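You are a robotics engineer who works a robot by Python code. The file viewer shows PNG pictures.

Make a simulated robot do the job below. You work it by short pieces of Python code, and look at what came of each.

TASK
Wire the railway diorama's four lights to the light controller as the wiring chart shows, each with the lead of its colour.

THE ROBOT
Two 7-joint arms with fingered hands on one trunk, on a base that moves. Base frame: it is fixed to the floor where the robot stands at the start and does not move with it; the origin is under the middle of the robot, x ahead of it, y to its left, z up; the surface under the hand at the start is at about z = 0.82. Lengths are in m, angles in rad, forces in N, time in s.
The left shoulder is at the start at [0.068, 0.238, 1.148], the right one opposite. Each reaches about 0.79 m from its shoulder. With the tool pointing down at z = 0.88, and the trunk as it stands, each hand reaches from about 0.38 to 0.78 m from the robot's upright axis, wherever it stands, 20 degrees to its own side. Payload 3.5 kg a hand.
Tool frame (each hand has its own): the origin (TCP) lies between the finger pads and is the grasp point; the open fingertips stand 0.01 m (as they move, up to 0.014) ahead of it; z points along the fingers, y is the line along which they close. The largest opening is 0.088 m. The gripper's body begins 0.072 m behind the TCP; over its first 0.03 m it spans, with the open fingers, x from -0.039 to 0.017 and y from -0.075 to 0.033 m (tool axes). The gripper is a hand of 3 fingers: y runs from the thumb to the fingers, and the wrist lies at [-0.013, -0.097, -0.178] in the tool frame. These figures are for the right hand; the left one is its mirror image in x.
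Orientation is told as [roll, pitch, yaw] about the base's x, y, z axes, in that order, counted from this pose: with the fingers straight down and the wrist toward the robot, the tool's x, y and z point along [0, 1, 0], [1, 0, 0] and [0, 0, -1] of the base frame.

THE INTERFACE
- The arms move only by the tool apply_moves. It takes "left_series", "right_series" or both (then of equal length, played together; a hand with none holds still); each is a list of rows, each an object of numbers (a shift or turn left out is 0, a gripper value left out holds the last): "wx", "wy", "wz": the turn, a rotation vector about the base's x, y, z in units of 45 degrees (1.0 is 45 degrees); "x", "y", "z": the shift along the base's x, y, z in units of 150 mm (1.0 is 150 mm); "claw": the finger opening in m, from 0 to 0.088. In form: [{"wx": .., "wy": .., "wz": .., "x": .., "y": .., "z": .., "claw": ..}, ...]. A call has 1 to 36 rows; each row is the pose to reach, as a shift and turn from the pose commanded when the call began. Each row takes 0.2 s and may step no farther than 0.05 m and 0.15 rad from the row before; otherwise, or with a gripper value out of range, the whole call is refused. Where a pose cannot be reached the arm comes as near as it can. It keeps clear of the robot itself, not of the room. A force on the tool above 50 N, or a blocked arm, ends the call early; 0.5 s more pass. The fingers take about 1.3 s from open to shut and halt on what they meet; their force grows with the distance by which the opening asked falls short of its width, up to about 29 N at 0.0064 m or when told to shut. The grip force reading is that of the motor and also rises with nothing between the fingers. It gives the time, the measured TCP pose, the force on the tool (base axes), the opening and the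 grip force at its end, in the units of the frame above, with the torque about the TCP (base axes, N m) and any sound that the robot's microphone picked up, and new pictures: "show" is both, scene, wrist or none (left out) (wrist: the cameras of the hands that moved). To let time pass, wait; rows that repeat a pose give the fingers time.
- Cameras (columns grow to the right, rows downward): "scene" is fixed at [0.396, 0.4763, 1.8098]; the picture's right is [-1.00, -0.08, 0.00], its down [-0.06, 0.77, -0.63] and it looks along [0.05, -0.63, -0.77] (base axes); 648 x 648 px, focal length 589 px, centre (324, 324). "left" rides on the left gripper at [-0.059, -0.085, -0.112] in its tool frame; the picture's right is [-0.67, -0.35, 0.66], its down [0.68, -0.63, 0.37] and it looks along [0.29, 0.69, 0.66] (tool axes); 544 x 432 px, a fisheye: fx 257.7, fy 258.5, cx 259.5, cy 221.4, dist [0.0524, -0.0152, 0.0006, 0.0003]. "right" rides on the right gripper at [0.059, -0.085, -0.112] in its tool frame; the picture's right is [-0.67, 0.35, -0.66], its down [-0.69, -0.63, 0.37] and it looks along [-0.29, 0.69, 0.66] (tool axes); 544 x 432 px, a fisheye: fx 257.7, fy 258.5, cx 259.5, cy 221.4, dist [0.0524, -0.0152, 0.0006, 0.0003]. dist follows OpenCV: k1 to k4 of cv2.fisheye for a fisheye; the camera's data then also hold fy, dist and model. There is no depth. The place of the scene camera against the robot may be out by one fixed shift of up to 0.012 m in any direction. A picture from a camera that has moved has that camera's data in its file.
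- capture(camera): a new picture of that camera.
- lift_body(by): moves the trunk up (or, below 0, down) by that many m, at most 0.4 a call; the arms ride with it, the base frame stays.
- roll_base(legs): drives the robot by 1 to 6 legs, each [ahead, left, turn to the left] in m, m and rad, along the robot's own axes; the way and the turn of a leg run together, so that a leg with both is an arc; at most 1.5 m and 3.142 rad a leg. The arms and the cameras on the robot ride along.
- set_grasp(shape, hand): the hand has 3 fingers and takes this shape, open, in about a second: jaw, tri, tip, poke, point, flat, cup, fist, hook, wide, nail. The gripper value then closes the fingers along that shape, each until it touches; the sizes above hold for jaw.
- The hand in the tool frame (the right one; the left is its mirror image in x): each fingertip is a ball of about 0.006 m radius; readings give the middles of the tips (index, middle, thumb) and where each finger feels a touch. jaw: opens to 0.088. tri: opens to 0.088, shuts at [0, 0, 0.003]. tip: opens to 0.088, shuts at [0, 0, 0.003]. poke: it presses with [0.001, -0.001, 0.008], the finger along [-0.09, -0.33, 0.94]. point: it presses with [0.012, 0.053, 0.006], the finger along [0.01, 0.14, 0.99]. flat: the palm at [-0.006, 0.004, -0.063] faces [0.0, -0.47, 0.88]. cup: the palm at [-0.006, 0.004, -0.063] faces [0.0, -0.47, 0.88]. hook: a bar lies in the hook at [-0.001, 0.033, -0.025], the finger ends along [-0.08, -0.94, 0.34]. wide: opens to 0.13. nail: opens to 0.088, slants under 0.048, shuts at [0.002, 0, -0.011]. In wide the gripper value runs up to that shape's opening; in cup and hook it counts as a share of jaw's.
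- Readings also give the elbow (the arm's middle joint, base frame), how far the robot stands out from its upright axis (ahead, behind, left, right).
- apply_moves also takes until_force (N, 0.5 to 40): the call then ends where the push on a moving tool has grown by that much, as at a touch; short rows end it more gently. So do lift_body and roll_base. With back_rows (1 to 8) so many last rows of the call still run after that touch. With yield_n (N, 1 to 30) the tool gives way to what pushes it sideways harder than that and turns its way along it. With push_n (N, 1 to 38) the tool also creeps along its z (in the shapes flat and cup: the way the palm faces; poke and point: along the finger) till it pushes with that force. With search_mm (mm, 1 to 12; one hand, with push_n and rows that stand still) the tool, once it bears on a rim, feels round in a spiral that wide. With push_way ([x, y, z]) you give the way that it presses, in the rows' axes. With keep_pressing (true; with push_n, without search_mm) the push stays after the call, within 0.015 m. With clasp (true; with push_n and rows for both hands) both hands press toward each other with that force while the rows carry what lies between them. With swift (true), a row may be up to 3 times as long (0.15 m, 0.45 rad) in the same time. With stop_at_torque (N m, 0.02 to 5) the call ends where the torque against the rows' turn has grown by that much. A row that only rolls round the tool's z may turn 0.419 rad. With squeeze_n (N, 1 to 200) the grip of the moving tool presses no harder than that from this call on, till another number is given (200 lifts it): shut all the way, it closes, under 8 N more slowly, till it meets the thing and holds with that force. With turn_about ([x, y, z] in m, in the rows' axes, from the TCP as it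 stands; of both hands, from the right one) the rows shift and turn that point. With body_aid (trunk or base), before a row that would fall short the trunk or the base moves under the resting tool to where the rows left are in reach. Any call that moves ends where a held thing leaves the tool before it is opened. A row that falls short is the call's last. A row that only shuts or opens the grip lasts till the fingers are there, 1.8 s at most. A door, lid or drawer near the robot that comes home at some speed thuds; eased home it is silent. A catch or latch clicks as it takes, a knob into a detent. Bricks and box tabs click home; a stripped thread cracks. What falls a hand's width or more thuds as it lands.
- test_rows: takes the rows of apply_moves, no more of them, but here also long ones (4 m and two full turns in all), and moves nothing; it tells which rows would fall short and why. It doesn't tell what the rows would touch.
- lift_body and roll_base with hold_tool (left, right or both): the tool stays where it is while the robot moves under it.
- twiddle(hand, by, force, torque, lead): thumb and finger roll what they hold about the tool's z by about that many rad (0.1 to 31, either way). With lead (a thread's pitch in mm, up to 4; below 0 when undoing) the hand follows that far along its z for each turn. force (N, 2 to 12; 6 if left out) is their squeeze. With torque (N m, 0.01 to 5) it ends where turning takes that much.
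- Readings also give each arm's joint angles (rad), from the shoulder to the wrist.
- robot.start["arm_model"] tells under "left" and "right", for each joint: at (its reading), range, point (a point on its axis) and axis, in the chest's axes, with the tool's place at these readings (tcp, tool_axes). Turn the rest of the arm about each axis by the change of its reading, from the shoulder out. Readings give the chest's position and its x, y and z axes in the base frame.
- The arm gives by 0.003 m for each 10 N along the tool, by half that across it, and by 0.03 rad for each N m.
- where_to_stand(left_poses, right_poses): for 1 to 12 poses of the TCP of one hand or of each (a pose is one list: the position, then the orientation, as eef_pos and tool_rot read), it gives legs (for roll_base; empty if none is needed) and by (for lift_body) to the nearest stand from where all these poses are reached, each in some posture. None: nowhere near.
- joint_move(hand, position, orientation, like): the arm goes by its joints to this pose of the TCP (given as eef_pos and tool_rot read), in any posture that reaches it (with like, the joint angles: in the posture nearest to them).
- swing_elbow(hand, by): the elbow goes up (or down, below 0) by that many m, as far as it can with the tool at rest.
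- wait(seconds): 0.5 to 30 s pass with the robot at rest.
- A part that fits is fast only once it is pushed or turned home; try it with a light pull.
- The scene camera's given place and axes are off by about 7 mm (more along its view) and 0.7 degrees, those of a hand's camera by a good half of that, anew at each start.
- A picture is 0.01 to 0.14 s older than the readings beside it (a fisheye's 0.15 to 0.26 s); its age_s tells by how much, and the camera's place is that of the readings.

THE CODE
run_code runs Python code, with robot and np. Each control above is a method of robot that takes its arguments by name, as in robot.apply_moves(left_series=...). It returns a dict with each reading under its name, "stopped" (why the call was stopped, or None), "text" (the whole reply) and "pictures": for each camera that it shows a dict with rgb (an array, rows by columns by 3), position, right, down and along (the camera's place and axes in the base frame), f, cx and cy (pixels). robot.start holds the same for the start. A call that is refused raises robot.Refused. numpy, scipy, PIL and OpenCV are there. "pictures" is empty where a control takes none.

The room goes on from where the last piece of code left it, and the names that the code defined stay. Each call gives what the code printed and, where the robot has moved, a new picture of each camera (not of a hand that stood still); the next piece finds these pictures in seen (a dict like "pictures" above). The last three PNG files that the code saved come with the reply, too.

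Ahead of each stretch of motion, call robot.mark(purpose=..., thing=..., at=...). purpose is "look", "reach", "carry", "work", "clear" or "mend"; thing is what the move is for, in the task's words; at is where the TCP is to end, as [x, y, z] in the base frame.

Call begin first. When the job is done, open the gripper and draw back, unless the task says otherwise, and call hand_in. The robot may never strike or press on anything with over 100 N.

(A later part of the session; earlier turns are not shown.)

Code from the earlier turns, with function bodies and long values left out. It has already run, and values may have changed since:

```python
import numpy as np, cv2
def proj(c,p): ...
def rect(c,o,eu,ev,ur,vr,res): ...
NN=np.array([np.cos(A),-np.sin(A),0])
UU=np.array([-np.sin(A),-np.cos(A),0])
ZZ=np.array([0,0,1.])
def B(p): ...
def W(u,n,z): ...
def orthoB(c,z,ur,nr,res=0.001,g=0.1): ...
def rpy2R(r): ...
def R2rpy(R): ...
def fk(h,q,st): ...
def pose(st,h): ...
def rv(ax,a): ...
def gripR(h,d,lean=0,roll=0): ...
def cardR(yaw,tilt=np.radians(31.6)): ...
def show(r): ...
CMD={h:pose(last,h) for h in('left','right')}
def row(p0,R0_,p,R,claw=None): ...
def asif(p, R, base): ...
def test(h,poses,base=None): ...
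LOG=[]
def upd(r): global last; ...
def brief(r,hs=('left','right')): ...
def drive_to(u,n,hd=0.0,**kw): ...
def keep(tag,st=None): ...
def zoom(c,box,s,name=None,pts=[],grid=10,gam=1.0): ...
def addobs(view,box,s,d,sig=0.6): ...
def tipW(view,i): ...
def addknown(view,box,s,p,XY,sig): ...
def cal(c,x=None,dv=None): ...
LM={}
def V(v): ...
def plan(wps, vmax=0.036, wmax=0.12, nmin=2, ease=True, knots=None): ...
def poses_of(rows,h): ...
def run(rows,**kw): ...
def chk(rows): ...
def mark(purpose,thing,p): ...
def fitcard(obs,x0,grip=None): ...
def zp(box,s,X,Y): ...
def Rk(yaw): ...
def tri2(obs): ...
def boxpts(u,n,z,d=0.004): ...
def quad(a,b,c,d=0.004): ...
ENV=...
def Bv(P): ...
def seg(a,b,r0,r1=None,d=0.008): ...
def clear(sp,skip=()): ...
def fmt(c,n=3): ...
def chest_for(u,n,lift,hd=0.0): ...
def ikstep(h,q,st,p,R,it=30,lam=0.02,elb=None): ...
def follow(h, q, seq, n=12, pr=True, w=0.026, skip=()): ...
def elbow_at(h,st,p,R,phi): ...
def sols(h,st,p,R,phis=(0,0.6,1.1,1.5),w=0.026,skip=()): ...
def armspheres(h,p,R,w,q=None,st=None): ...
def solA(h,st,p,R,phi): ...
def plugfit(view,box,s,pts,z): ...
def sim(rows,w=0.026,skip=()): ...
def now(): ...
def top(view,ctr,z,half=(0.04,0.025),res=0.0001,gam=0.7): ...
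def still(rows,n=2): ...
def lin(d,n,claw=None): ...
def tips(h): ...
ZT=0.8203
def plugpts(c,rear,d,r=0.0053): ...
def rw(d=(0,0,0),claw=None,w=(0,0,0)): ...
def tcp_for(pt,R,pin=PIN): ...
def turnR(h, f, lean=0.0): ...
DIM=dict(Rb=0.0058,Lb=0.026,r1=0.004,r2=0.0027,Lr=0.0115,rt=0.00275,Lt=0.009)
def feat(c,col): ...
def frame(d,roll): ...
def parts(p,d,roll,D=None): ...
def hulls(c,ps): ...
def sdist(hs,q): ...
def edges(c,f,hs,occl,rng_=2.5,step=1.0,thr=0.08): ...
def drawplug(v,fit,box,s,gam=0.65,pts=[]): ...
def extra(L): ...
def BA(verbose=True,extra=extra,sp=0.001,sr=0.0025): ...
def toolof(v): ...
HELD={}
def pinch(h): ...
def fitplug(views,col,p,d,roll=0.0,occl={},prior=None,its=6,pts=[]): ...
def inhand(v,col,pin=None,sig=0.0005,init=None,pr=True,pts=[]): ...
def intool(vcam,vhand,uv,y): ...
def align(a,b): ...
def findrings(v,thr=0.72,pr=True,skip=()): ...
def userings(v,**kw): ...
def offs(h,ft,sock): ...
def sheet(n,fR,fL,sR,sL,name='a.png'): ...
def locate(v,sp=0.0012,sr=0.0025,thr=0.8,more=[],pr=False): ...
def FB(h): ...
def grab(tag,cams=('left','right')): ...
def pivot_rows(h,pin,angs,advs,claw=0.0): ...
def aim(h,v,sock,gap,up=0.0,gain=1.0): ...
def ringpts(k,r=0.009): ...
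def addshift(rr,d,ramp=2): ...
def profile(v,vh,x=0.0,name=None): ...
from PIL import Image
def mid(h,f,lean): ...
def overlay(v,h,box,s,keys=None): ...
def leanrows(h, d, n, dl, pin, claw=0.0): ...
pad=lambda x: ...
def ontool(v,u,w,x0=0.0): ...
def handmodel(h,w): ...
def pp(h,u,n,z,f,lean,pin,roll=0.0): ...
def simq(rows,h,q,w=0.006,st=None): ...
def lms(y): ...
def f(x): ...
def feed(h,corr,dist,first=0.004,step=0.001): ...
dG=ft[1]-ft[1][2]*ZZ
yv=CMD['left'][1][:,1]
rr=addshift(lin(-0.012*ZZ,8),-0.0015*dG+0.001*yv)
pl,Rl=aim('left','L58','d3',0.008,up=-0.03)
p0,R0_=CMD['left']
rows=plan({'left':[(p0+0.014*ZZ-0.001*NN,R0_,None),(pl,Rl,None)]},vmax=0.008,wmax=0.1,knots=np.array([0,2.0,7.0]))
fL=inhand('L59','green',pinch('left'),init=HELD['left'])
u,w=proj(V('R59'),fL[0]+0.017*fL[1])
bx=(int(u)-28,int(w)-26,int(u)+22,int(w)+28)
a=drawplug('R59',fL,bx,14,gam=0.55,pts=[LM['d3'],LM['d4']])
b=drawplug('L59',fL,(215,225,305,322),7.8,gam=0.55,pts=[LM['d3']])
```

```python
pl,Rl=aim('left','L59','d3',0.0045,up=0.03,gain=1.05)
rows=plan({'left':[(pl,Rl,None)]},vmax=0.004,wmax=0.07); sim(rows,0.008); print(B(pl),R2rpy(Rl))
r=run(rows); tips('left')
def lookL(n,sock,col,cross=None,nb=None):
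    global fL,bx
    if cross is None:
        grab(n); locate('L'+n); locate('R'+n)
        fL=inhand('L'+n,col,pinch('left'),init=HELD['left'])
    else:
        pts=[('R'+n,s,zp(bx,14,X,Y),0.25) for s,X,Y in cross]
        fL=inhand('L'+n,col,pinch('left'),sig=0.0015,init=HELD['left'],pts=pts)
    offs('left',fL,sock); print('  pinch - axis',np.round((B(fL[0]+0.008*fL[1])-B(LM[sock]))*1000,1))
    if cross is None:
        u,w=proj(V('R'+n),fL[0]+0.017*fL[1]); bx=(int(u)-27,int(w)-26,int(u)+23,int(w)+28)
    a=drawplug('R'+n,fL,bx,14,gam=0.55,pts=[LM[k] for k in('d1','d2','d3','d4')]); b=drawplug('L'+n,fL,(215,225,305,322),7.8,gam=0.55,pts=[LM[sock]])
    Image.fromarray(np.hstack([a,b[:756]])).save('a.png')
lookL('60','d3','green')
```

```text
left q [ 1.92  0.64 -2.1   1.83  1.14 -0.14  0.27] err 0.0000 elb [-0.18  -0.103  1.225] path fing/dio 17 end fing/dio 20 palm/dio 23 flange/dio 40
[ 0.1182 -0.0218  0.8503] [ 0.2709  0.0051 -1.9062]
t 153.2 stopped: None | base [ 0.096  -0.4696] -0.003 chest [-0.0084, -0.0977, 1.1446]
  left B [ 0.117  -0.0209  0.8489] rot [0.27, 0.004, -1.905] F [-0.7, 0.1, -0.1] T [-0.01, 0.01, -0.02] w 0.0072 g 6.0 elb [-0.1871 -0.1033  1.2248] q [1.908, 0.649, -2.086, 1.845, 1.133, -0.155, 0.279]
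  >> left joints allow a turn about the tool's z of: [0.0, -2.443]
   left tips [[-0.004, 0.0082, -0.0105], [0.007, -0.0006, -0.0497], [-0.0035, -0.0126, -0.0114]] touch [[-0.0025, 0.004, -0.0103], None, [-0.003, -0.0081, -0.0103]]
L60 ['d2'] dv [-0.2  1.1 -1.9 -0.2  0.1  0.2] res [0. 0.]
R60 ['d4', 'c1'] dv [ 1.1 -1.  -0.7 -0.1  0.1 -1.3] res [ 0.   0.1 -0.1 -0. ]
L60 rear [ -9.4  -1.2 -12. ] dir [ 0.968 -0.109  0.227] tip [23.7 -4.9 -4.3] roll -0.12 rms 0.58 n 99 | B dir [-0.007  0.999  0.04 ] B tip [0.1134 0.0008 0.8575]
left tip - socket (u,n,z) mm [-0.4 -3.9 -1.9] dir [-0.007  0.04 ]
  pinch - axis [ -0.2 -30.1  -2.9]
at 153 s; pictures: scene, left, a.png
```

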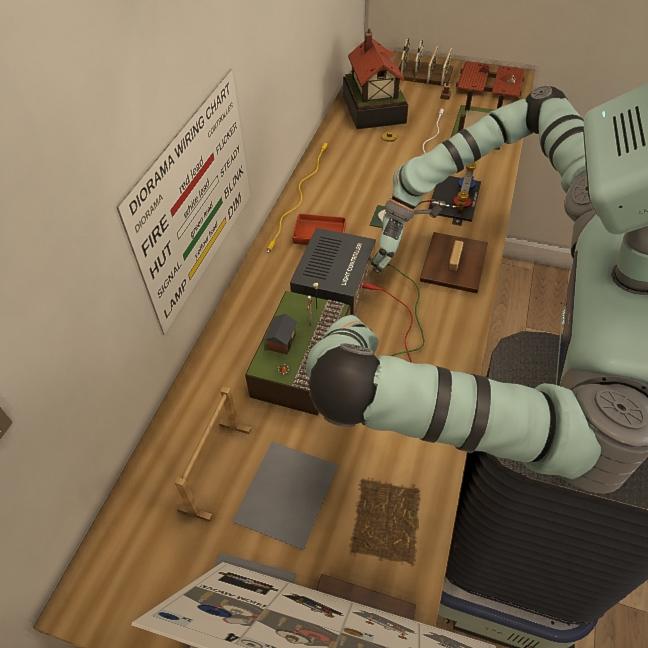

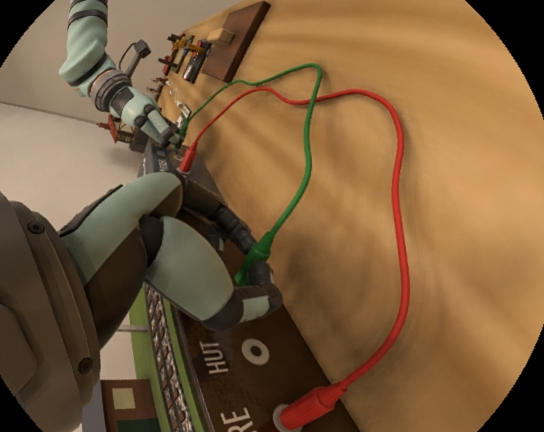

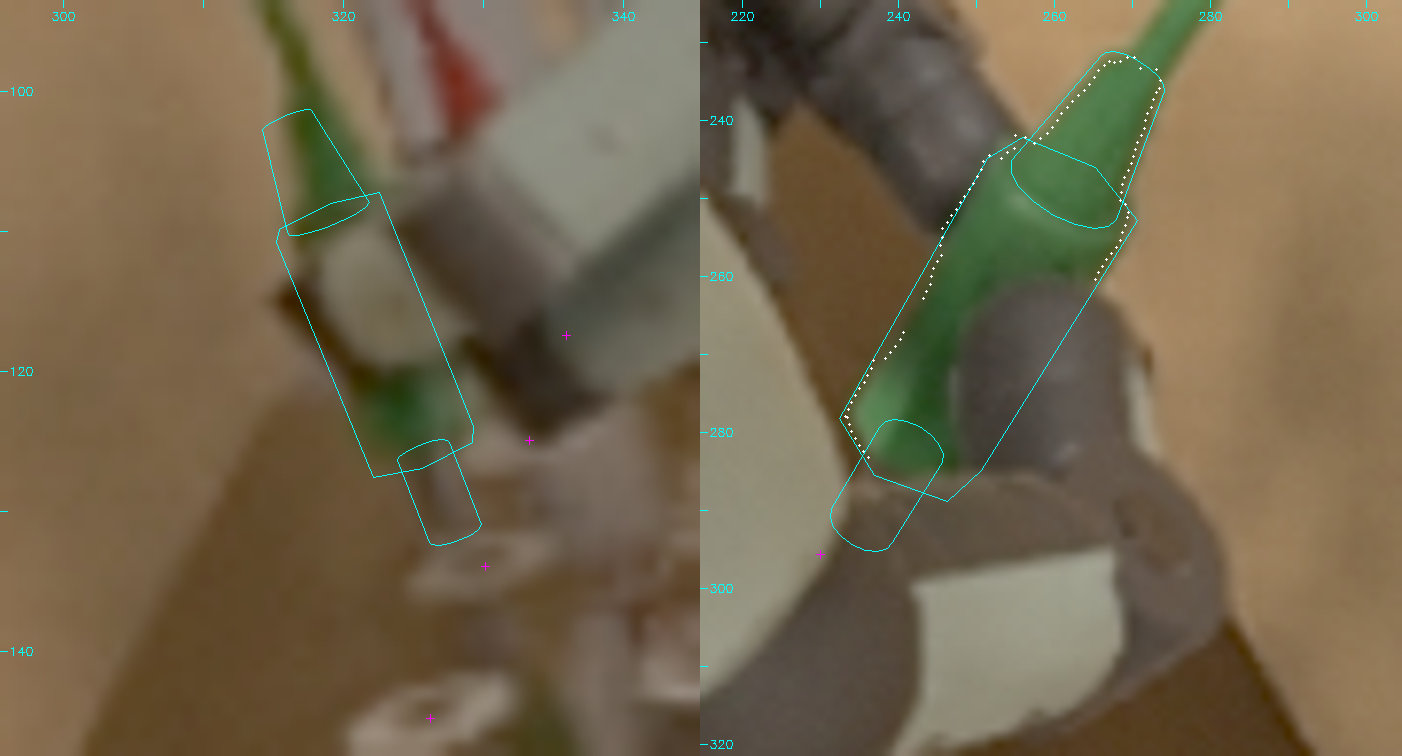

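```python
lookL('60','d3','green',cross=[(-0.0103,312,103),(0.029,452,492)])
```

```text
L60 rear [ -9.9  -2.6 -13.5] dir [ 0.963 -0.078  0.258] tip [23.  -5.2 -4.7] roll -0.18 rms 0.86 n 101 | B dir [0.024 1.    0.008] B tip [0.113  0.0001 0.8577]
left tip - socket (u,n,z) mm [-0.8 -4.6 -1.7] dir [0.024 0.008]
  pinch - axis [ -1.5 -30.8  -1.9]
at 153 s; pictures: a.png
```

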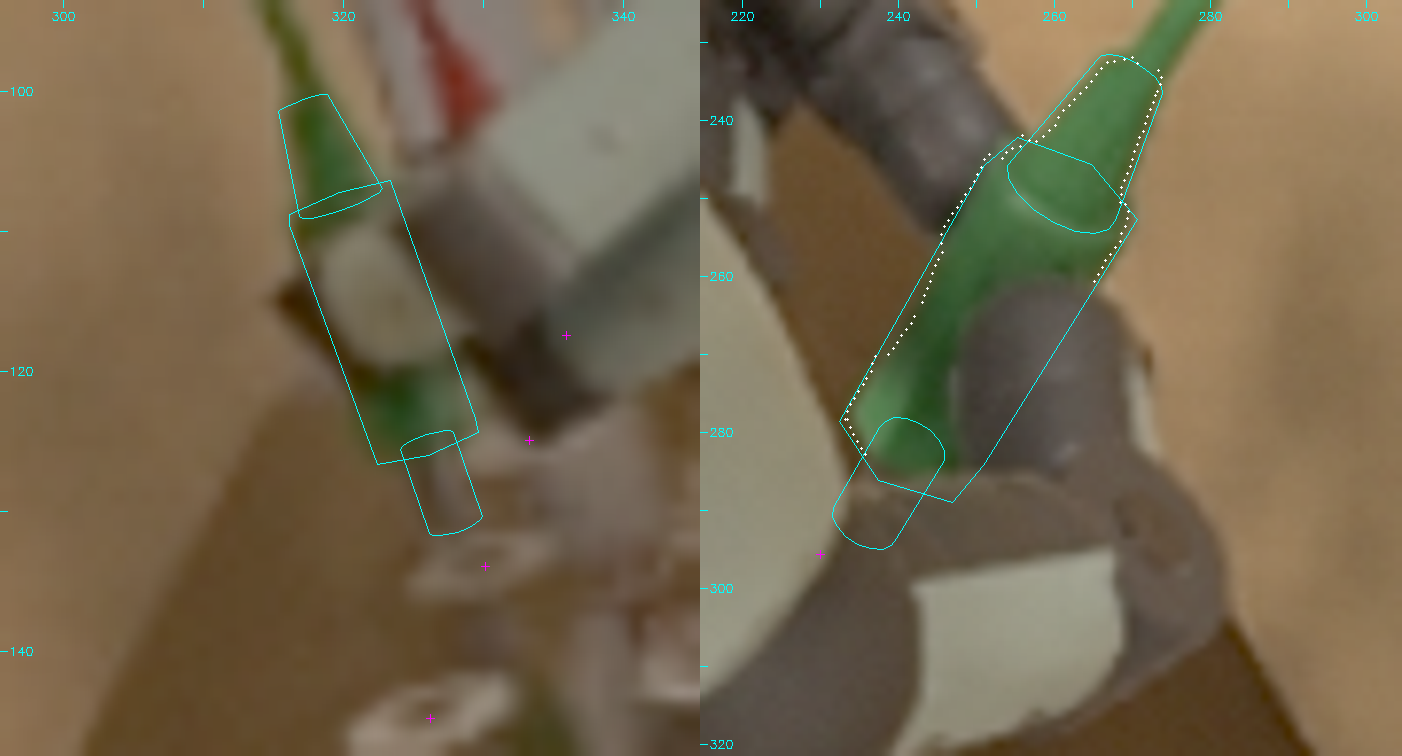

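```python
mark('work','green lead into SIGNAL',CMD['left'][0]+0.014*NN)
p0=CMD['left'][0].copy()
r=run(feed('left',0.001*UU+0.0018*ZZ,0.010,first=0.002),until_force=5,squeeze_n=14); tips('left'); print(FB('left'),B(CMD['left'][0])-B(p0))
lookL('61','d3','green')
```

```text
t 155.9 stopped: stopped in row 10 (left hand): the force on the tool changed by as much as was asked; the commanded pose now lies on the row's line, as far along as the tool got | base [ 0.096  -0.4696] -0.003 chest [-0.0074, -0.0963, 1.1447]
  left B [ 0.1173 -0.0116  0.8518] rot [0.268, 0.004, -1.901] F [1.2, 3.1, -1.2] T [-0.05, 0.0, 0.04] w 0.0073 g 14.2 elb [-0.1749 -0.1068  1.2357] q [1.958, 0.616, -2.145, 1.81, 1.164, -0.084, 0.26]
  >> left joints allow a turn about the tool's z of: [0.0, 0.0]
  >> stopped in row 10 (left hand): the force on the tool changed by as much as was asked; the commanded pose now lies on the row's line, as far along as the tool got
   left tips [[-0.0065, 0.0076, -0.0105], [0.007, -0.0006, -0.0497], [-0.0035, -0.0126, -0.0114]] touch [[-0.0063, 0.0042, -0.0105], None, [-0.0034, -0.0082, -0.0104]]
[-3.3  0.5 -1.2] [0.0003 0.0092 0.0029]
L61 ['d2'] dv [ 0.2  2.2 -1.  -0.2  0.1  0.1] res [0. 0.]
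R61 ['d3', 'd4', 'c1'] dv [ 1.  -0.9 -0.8  0.3 -0.  -2.6] res [-0.1  0.2  0.3 -0.1 -0.1 -0. ]
L61 rear [-12.2  -1.3 -12.8] dir [ 0.963 -0.063  0.261] tip [20.8 -3.4 -3.8] roll 0.60 rms 0.75 n 105 | B dir [0.035 0.999 0.003] B tip [0.1137 0.0073 0.86  ]
left tip - socket (u,n,z) mm [-0.2  2.6  0.6] dir [0.035 0.003]
  pinch - axis [ -1.1 -23.6   0.5]
at 156 s; pictures: scene, left, a.png
```

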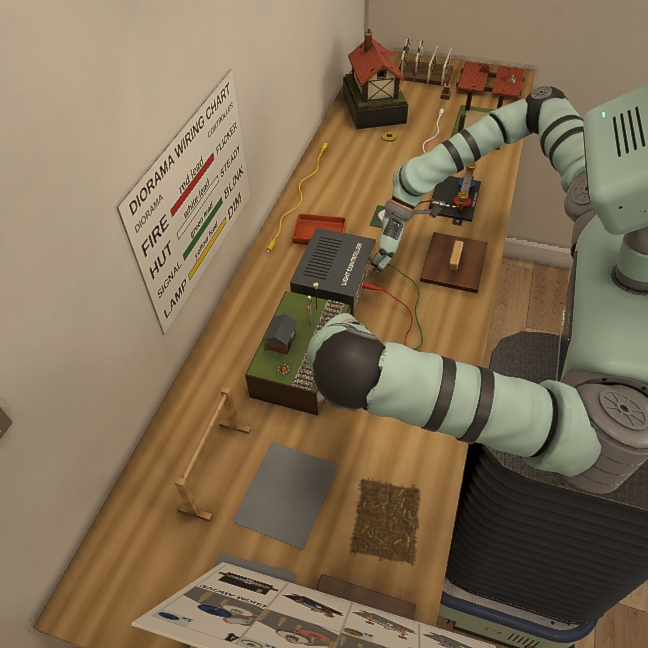

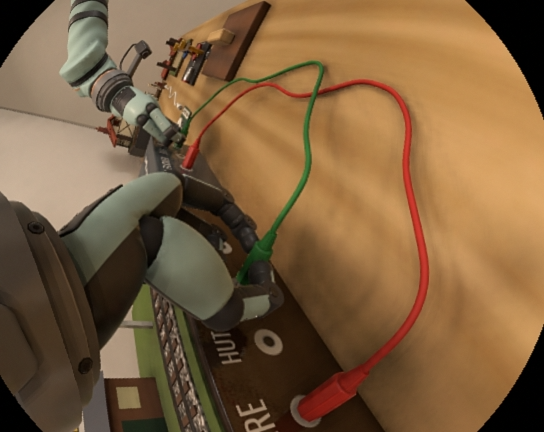

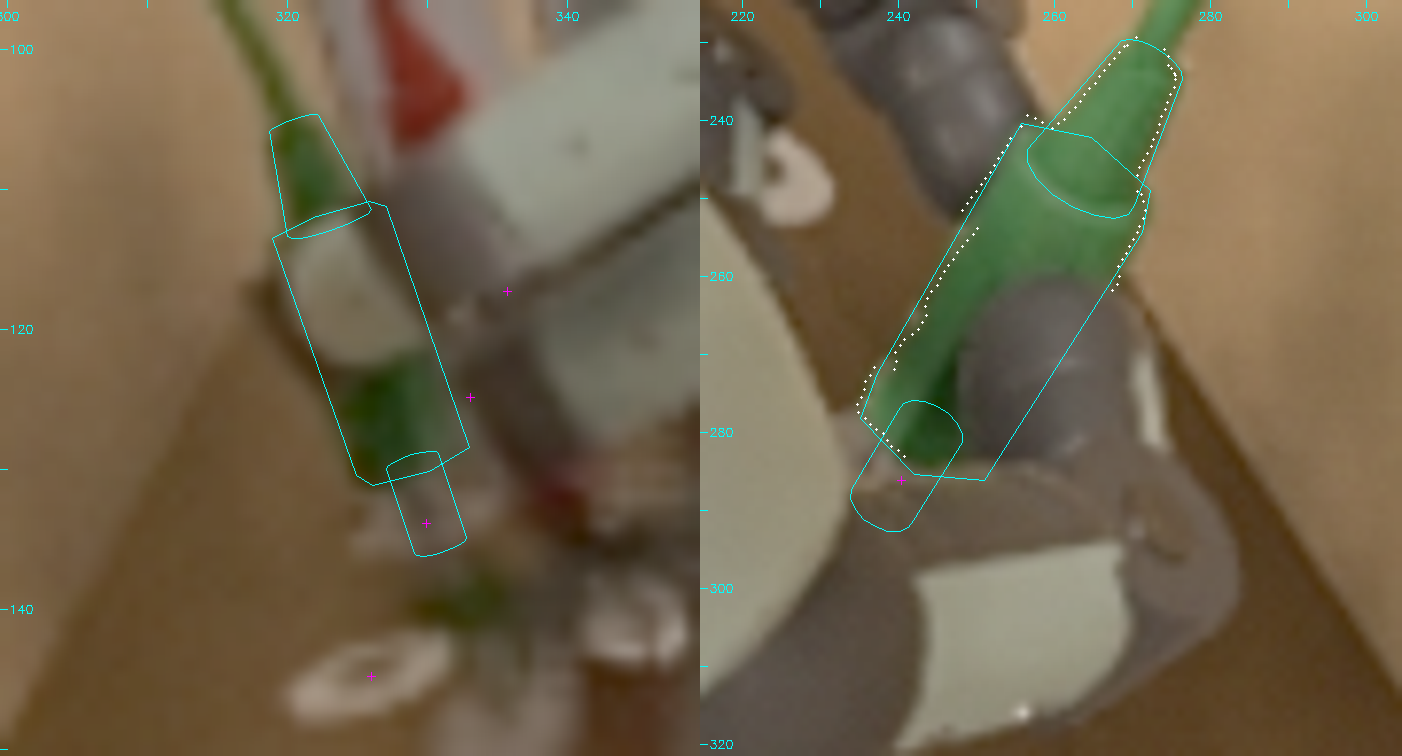

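```python
r=upd(robot.wait(seconds=0.5)); LOG.append(r['text']); brief(r,['left']); tips('left'); print(FB('left'))
zoom(V('L61'),(200,215,300,315),9,'a.png',gam=0.5,pts=[LM['d3']])
```

```text
t 156.4 stopped: None | base [ 0.096  -0.4696] -0.003 chest [-0.0076, -0.0967, 1.1447]
  left B [ 0.1169 -0.0113  0.8516] rot [0.268, 0.004, -1.901] F [0.4, 1.9, -0.4] T [-0.02, -0.03, 0.03] w 0.0072 g 6.2 elb [-0.1716 -0.1053  1.2354] q [1.958, 0.618, -2.15, 1.812, 1.164, -0.079, 0.258]
   left tips [[-0.0065, 0.0076, -0.0105], [0.007, -0.0006, -0.0497], [-0.0035, -0.0126, -0.0114]] touch [[-0.0049, 0.0043, -0.0109], None, [-0.0032, -0.0082, -0.0102]]
[-1.9 -0.  -0.4]
at 156 s; pictures: scene, a.png
```

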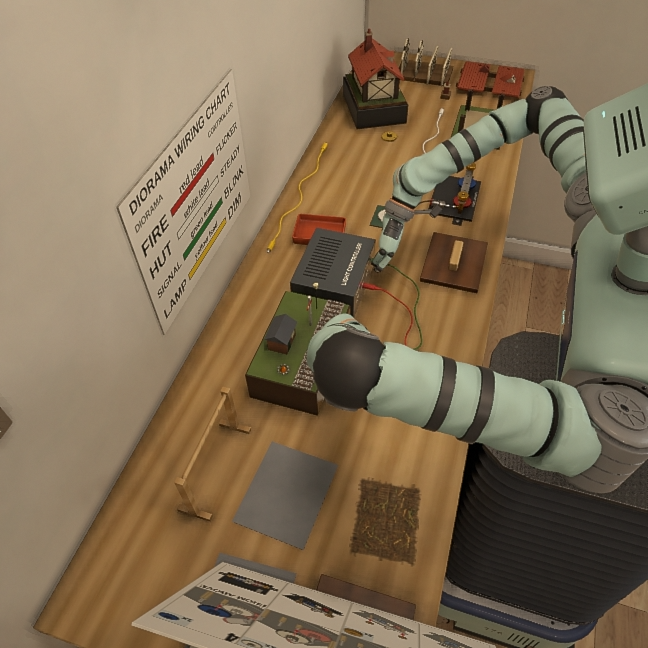

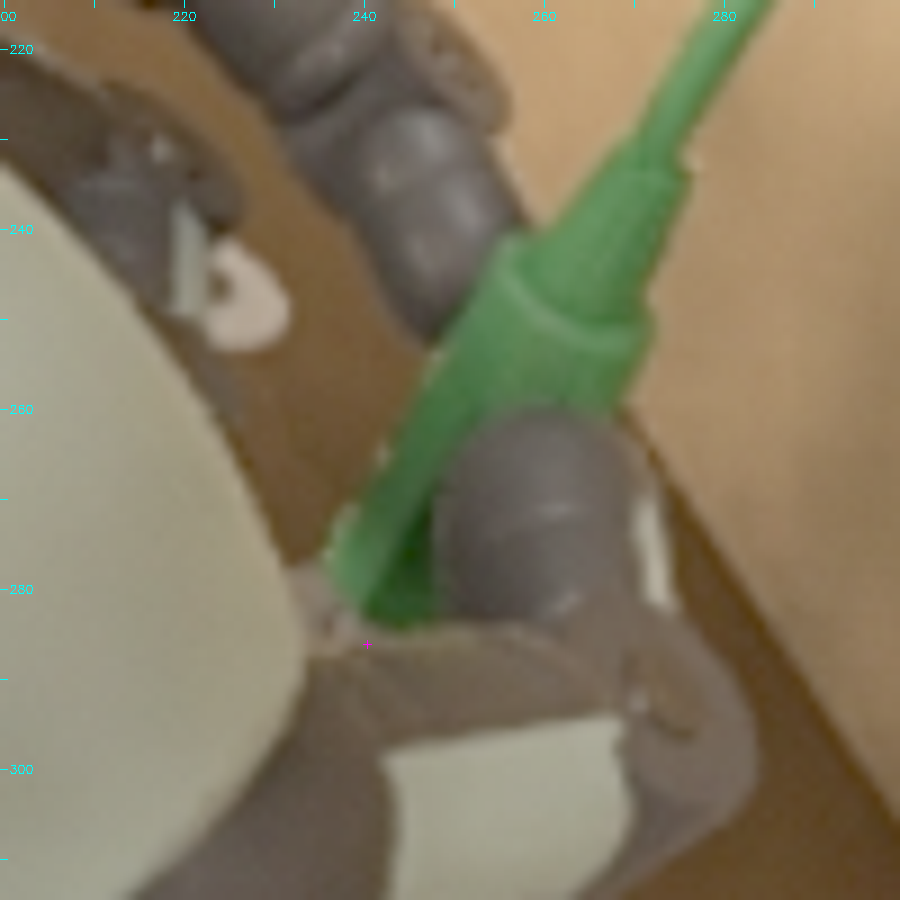

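```python
p0=CMD['left'][0].copy()
rr=[rw(-0.0005*UU+0.0003*NN,0.0),rw(-0.001*UU+0.001*NN,0.0)]+[rw(-0.001*UU-0.0003*ZZ+0.001*i*NN,0.0) for i in range(2,14)]
r=run({'left_series':rr},until_force=15,squeeze_n=27); tips('left'); print(FB('left'),B(CMD['left'][0])-B(p0))
grab('62'); locate('L62'); locate('R62')
a=zoom(V('R62'),(305,95,355,149),14,gam=0.55,pts=[LM['d3'],LM['d3']-0.0252*NN]); b=zoom(V('L62'),(215,215,305,312),7.8,gam=0.55,pts=[LM['d3'],LM['d3']-0.0252*NN])
Image.fromarray(np.hstack([a,b[:756]])).save('a.png')
```

```text
t 159.9 stopped: stopped in row 14 (left hand): the force on the tool changed by as much as was asked; the commanded pose now lies on the row's line, as far along as the tool got | base [ 0.096  -0.4696] -0.003 chest [-0.0099, -0.0975, 1.1458]
  left B [ 0.1185 -0.0047  0.8503] rot [0.266, 0.004, -1.908] F [-6.0, 1.9, -1.2] T [-0.04, -0.03, -0.01] w 0.0052 g 27.3 elb [-0.1536 -0.1051  1.2459] q [2.011, 0.567, -2.229, 1.768, 1.175, 0.019, 0.248]
  >> left joints allow a turn about the tool's z of: [1.222, 0.0]
  >> heard: snap
  >> stopped in row 14 (left hand): the force on the tool changed by as much as was asked; the commanded pose now lies on the row's line, as far along as the tool got
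   left tips [[-0.0033, 0.0083, -0.011], [0.007, -0.0006, -0.0497], [-0.0038, -0.0101, -0.0116]] touch [[-0.0021, 0.0043, -0.0088], None, [-0.0038, -0.0068, -0.0098]]
[-0.5 -6.3 -1.2] [ 0.0015  0.0066 -0.0013]
L62 ['d2', 'c1'] dv [ 0.6  3.2  0.8 -0.6  0.1 -0.6] res [ 0.  0. -0. -0.]
R62 ['d4', 'c1'] dv [ 1.  -1.4 -0.6  0.6 -0.1 -1.4] res [ 0.1  0.1 -0.1  0. ]
at 160 s; pictures: scene, left, a.png
```

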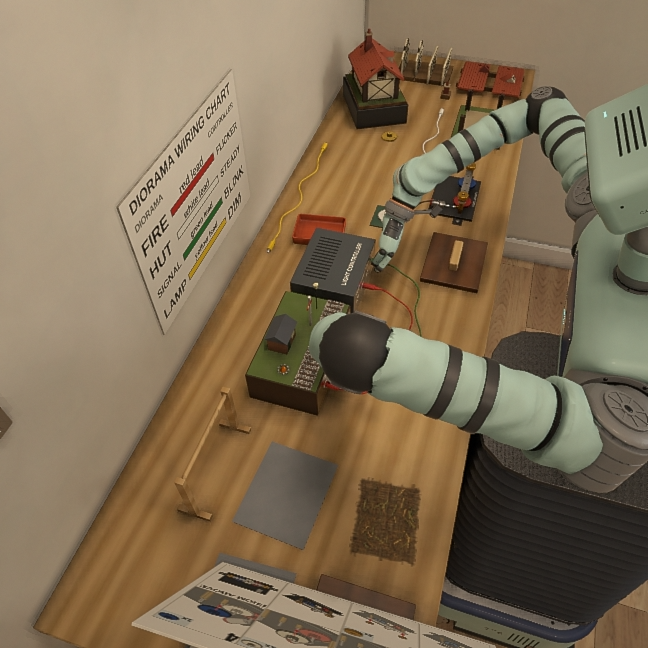

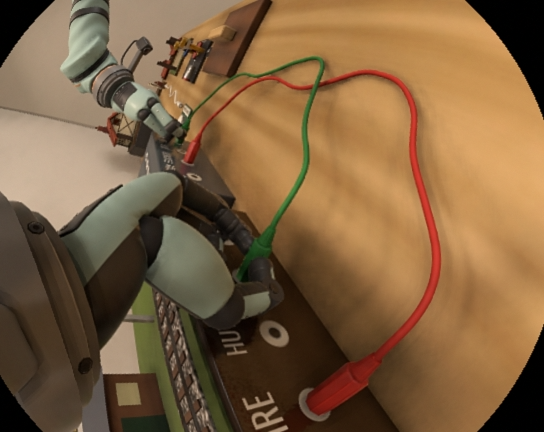

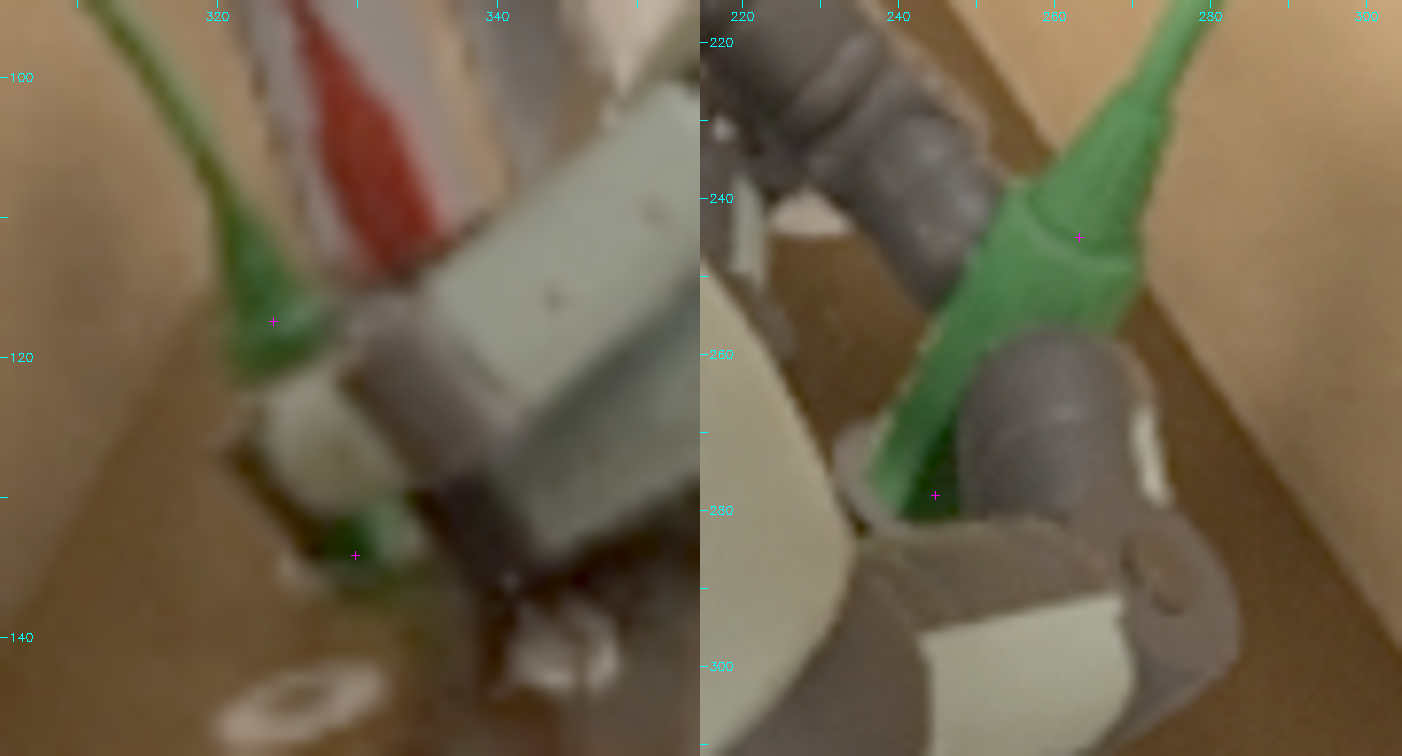

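```python
d=-0.005*NN
r=run({'left_series':[rw(d*0.35),rw(d*0.7),rw(d),rw(d),rw(d)]}); tips('left'); print(FB('left'))
grab('63'); locate('L63'); locate('R63')
a=zoom(V('R63'),(305,95,355,149),14,gam=0.55,pts=[LM['d3'],LM['d3']-0.0252*NN]); b=zoom(V('L63'),(215,215,305,312),7.8,gam=0.55,pts=[LM['d3'],LM['d3']-0.0252*NN])
Image.fromarray(np.hstack([a,b[:756]])).save('a.png')
```

```text
t 161.3 stopped: None | base [ 0.096  -0.4696] -0.003 chest [-0.0068, -0.0964, 1.1447]
  left B [ 0.1177 -0.0069  0.8511] rot [0.264, 0.005, -1.906] F [0.7, 0.8, -2.6] T [-0.01, 0.03, 0.03] w 0.0051 g 27.1 elb [-0.1644 -0.1069  1.2445] q [1.988, 0.592, -2.194, 1.791, 1.173, -0.026, 0.25]
  >> left joints allow a turn about the tool's z of: [0.0, 0.0]
   left tips [[-0.0028, 0.0068, -0.0112], [0.007, -0.0006, -0.0497], [-0.0008, -0.0119, -0.0117]] touch [[-0.0009, 0.0042, -0.0078], None, [-0.0001, -0.0073, -0.0086]]
[-0.9  0.5 -2.6]
L63 ['d2', 'c1'] dv [ 0.9  2.4 -0.3  0.3 -0.  -0.4] res [-0.  0.  0. -0.]
R63 ['d4', 'c1'] dv [ 1.  -1.2 -0.4  0.4 -0.  -1.1] res [ 0.1  0.  -0.1  0. ]
at 161 s; pictures: scene, left, a.png
```

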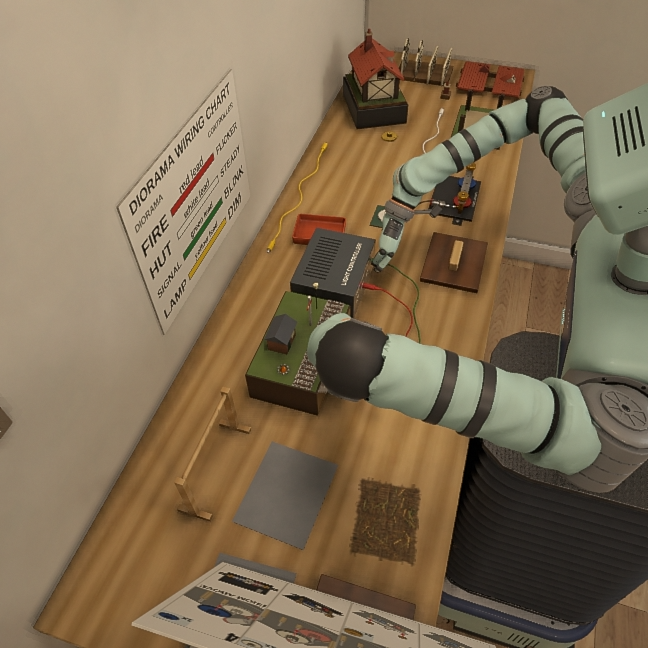

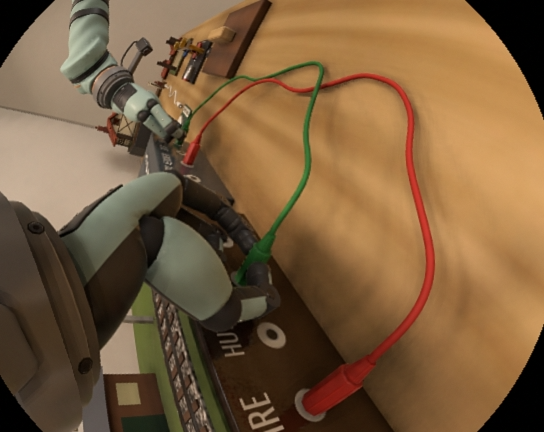

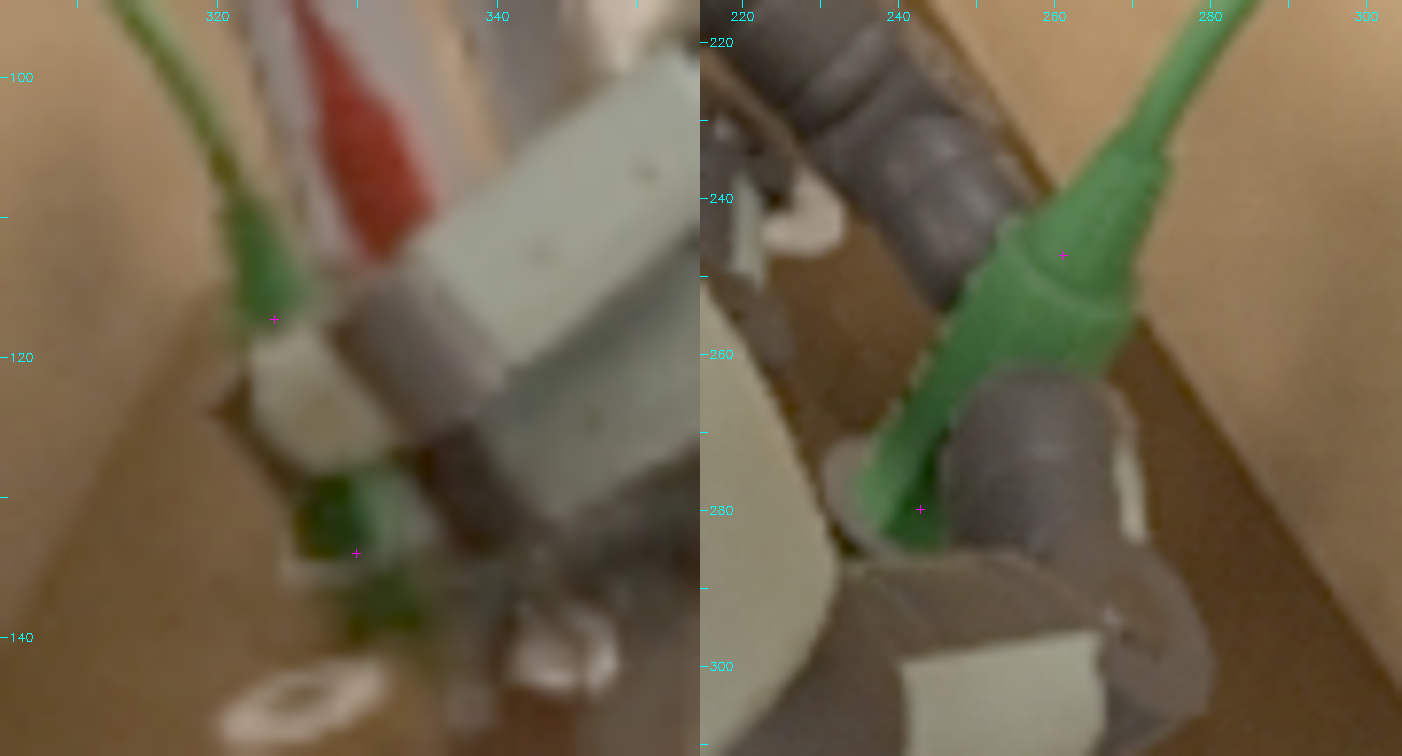

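```python
d=-0.0022*NN-0.0007*ZZ
r=run({'left_series':[rw(d*0.5),rw(d),rw(d),rw(d)]}); tips('left'); print(FB('left'))
grab('64'); locate('L64'); locate('R64')
a=zoom(V('R64'),(305,95,355,149),14,gam=0.55,pts=[LM['d3'],LM['d3']-0.0252*NN]); b=zoom(V('L64'),(215,215,305,312),7.8,gam=0.55,pts=[LM['d3'],LM['d3']-0.0252*NN])
Image.fromarray(np.hstack([a,b[:756]])).save('a.png')
```

```text
t 162.2 stopped: None | base [ 0.096  -0.4696] -0.003 chest [-0.0064, -0.0968, 1.1446]
  left B [ 0.115  -0.0084  0.8503] rot [0.267, 0.002, -1.901] F [5.7, 0.4, -0.3] T [0.04, 0.07, 0.07] w 0.0052 g 27.0 elb [-0.1695 -0.1053  1.2371] q [1.976, 0.6, -2.175, 1.796, 1.171, -0.047, 0.253]
  >> left joints allow a turn about the tool's z of: [0.0, 0.0]
   left tips [[-0.0028, 0.0068, -0.0112], [0.007, -0.0006, -0.0497], [-0.0008, -0.0119, -0.0117]] touch [[-0.0018, 0.004, -0.0083], None, [0.0006, -0.0075, -0.0085]]
[-1.7  5.5 -0.3]
L64 ['d2', 'c1'] dv [-0.4  1.6 -0.9  1.  -0.2 -1.6] res [-0.   0.   0.1 -0.1]
R64 ['d4', 'c1'] dv [ 0.4 -0.7 -0.6  0.8 -0.1 -1.3] res [ 0.2  0.1 -0.1 -0. ]
at 162 s; pictures: scene, a.png
```

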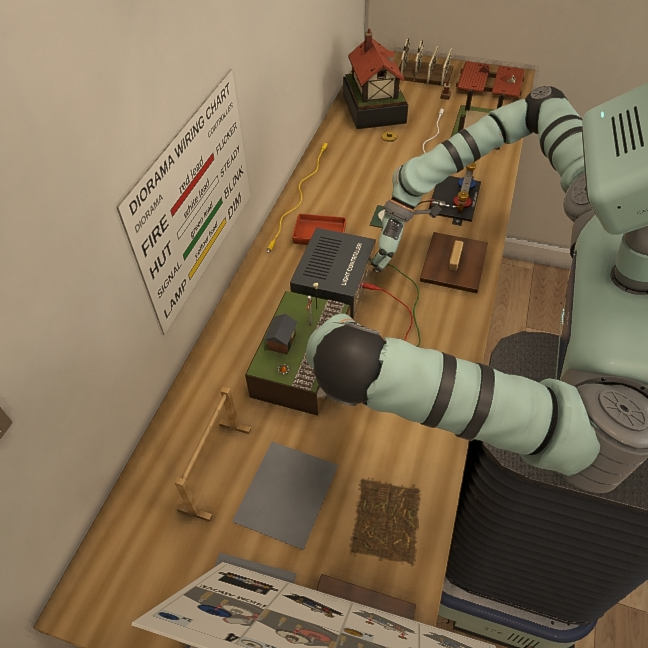

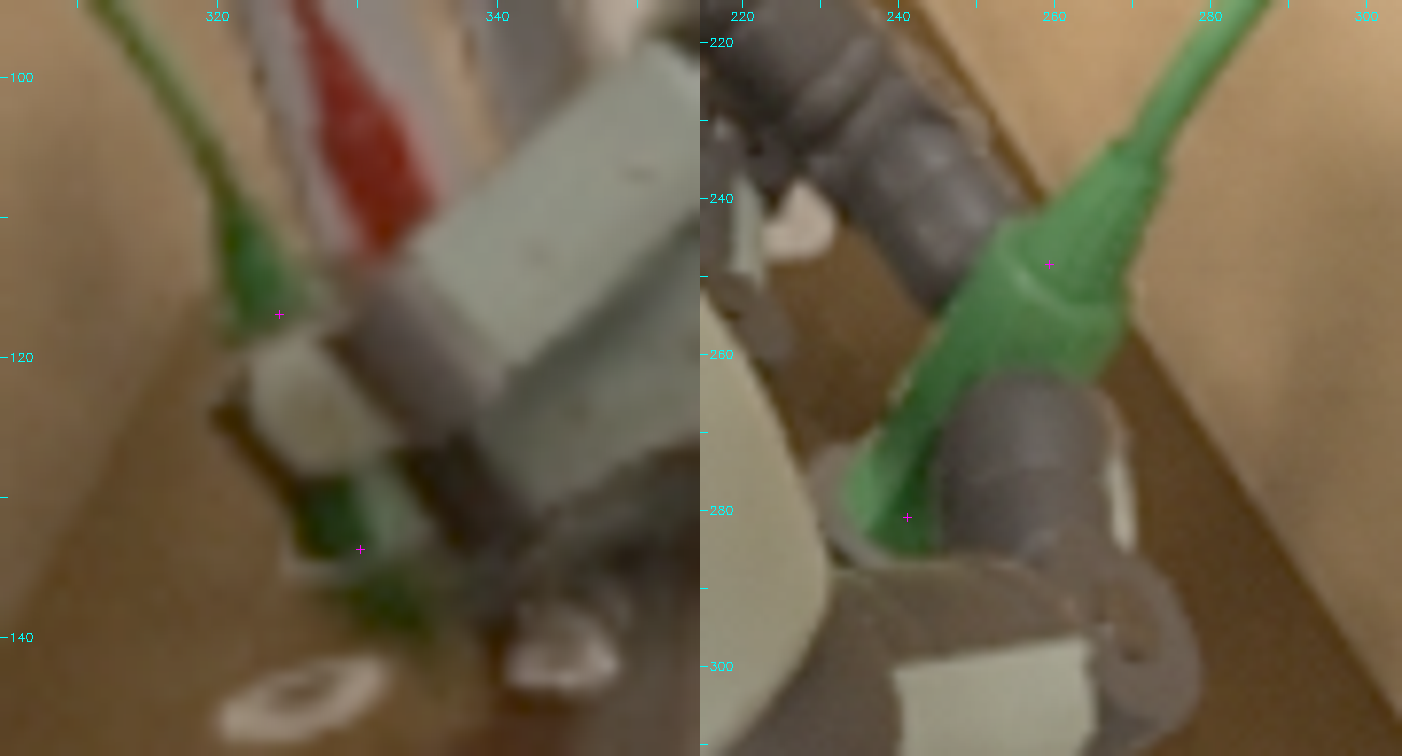

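```python
def circ(c0,e1,e2,r,n=40): return np.array([c0+r*(np.cos(a)*e1+np.sin(a)*e2) for a in np.linspace(0,2*np.pi,n)])
def ghost(im,v,box,s,sock,col=(255,255,0)):
    c=V(v)
    for uv,_ in hulls(c,parts(LM[sock]-0.0252*NN,NN,0.0,dict(DIM))[:2]): cv2.polylines(im,[np.int32(np.round((uv+0.5-np.array(box[:2]))*s))],True,col,1)
    return im
box=(190,170,310,370); im=zoom(V('L62'),box,5,gam=0.5)
ghost(im,'L62',box,5,'d2'); ghost(im,'L62',box,5,'d4')
box2=(295,90,365,160); im2=zoom(V('R62'),box2,10,gam=0.5); ghost(im2,'R62',box2,10,'d2'); ghost(im2,'R62',box2,10,'d4')
Image.fromarray(np.hstack([im,np.pad(im2,((0,300),(0,0),(0,0)))])).save('a.png')
for x0 in (-0.007,-0.009,-0.011):
    print(x0,'pivot',ontool('L62',271.3,288.5,x0),'idx DIP pivot',ontool('L62',246.5,224,x0))
```

```text
-0.007 pivot (array([-0.007 , -0.0258, -0.0142]), np.float64(0.128)) idx DIP pivot (array([-0.007 ,  0.0273, -0.0073]), np.float64(0.165))
-0.009 pivot (array([-0.009 , -0.0281, -0.0178]), np.float64(0.124)) idx DIP pivot (array([-0.009 ,  0.0231, -0.0111]), np.float64(0.159))
-0.011 pivot (array([-0.011 , -0.0303, -0.0213]), np.float64(0.119)) idx DIP pivot (array([-0.011 ,  0.0189, -0.0149]), np.float64(0.153))
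at 162 s; pictures: a.png
```

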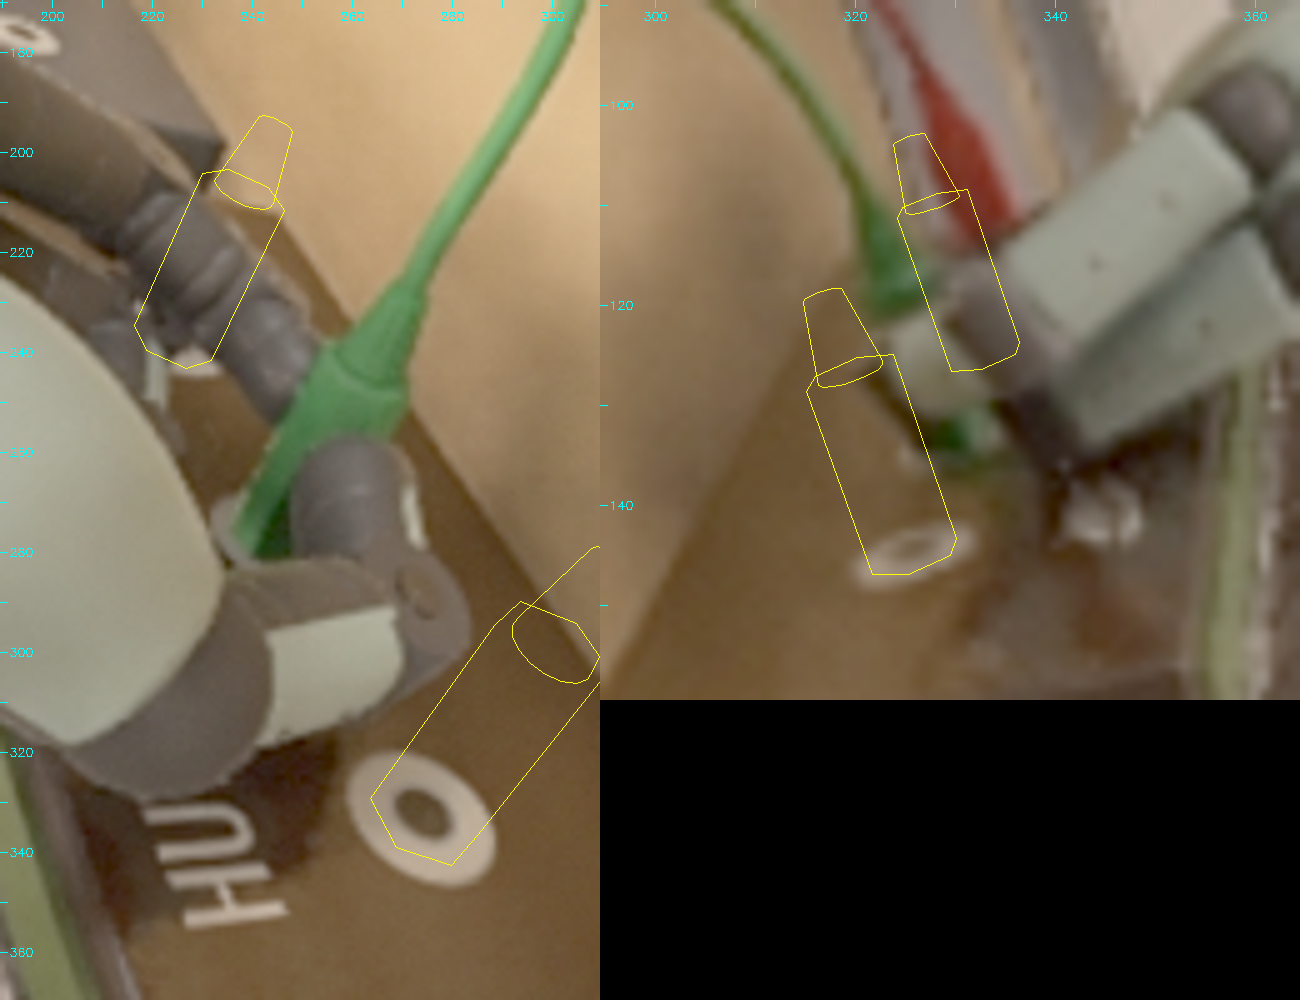

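```python
keep('65')
a=top('S36',(0.395,0.253),ZT+0.005,half=(0.05,0.04),res=0.0002) 
a=top('S65',(0.395,0.253),ZT+0.005,half=(0.05,0.04),res=0.0002)
b=top('S65',(0.81,0.255),ZT+0.005,half=(0.05,0.04),res=0.0002)
c_=top('S35',(0.66,-0.018),ZT+0.005,half=(0.05,0.04),res=0.0002); c_=top('S44',(0.66,-0.018),ZT+0.005,half=(0.05,0.04),res=0.0002)
d_=top('S44',(1.07,-0.022),ZT+0.005,half=(0.05,0.04),res=0.0002)
Image.fromarray(np.vstack([np.hstack([a,b]),np.hstack([c_,d_])])).save('a.png')
Image.fromarray(top('S0',(0.75,0.015),ZT+0.003,half=(0.55,0.31),res=0.0008)).save('b.png')
Image.fromarray(top('S65',(0.75,0.015),ZT+0.003,half=(0.55,0.31),res=0.0008)).save('c.png')
for k in ('tray','press','gearbox'): print(k,ENV[k].min(0),ENV[k].max(0))
```

```text
tray [0.43 0.09 0.82] [0.525 0.22  0.845]
press [ 0.39 -0.24  0.82] [ 0.56  -0.1    0.865]
gearbox [ 0.62 -0.19  0.82] [ 0.8   -0.07   0.895]
at 162 s; pictures: a.png, b.png, c.png
```

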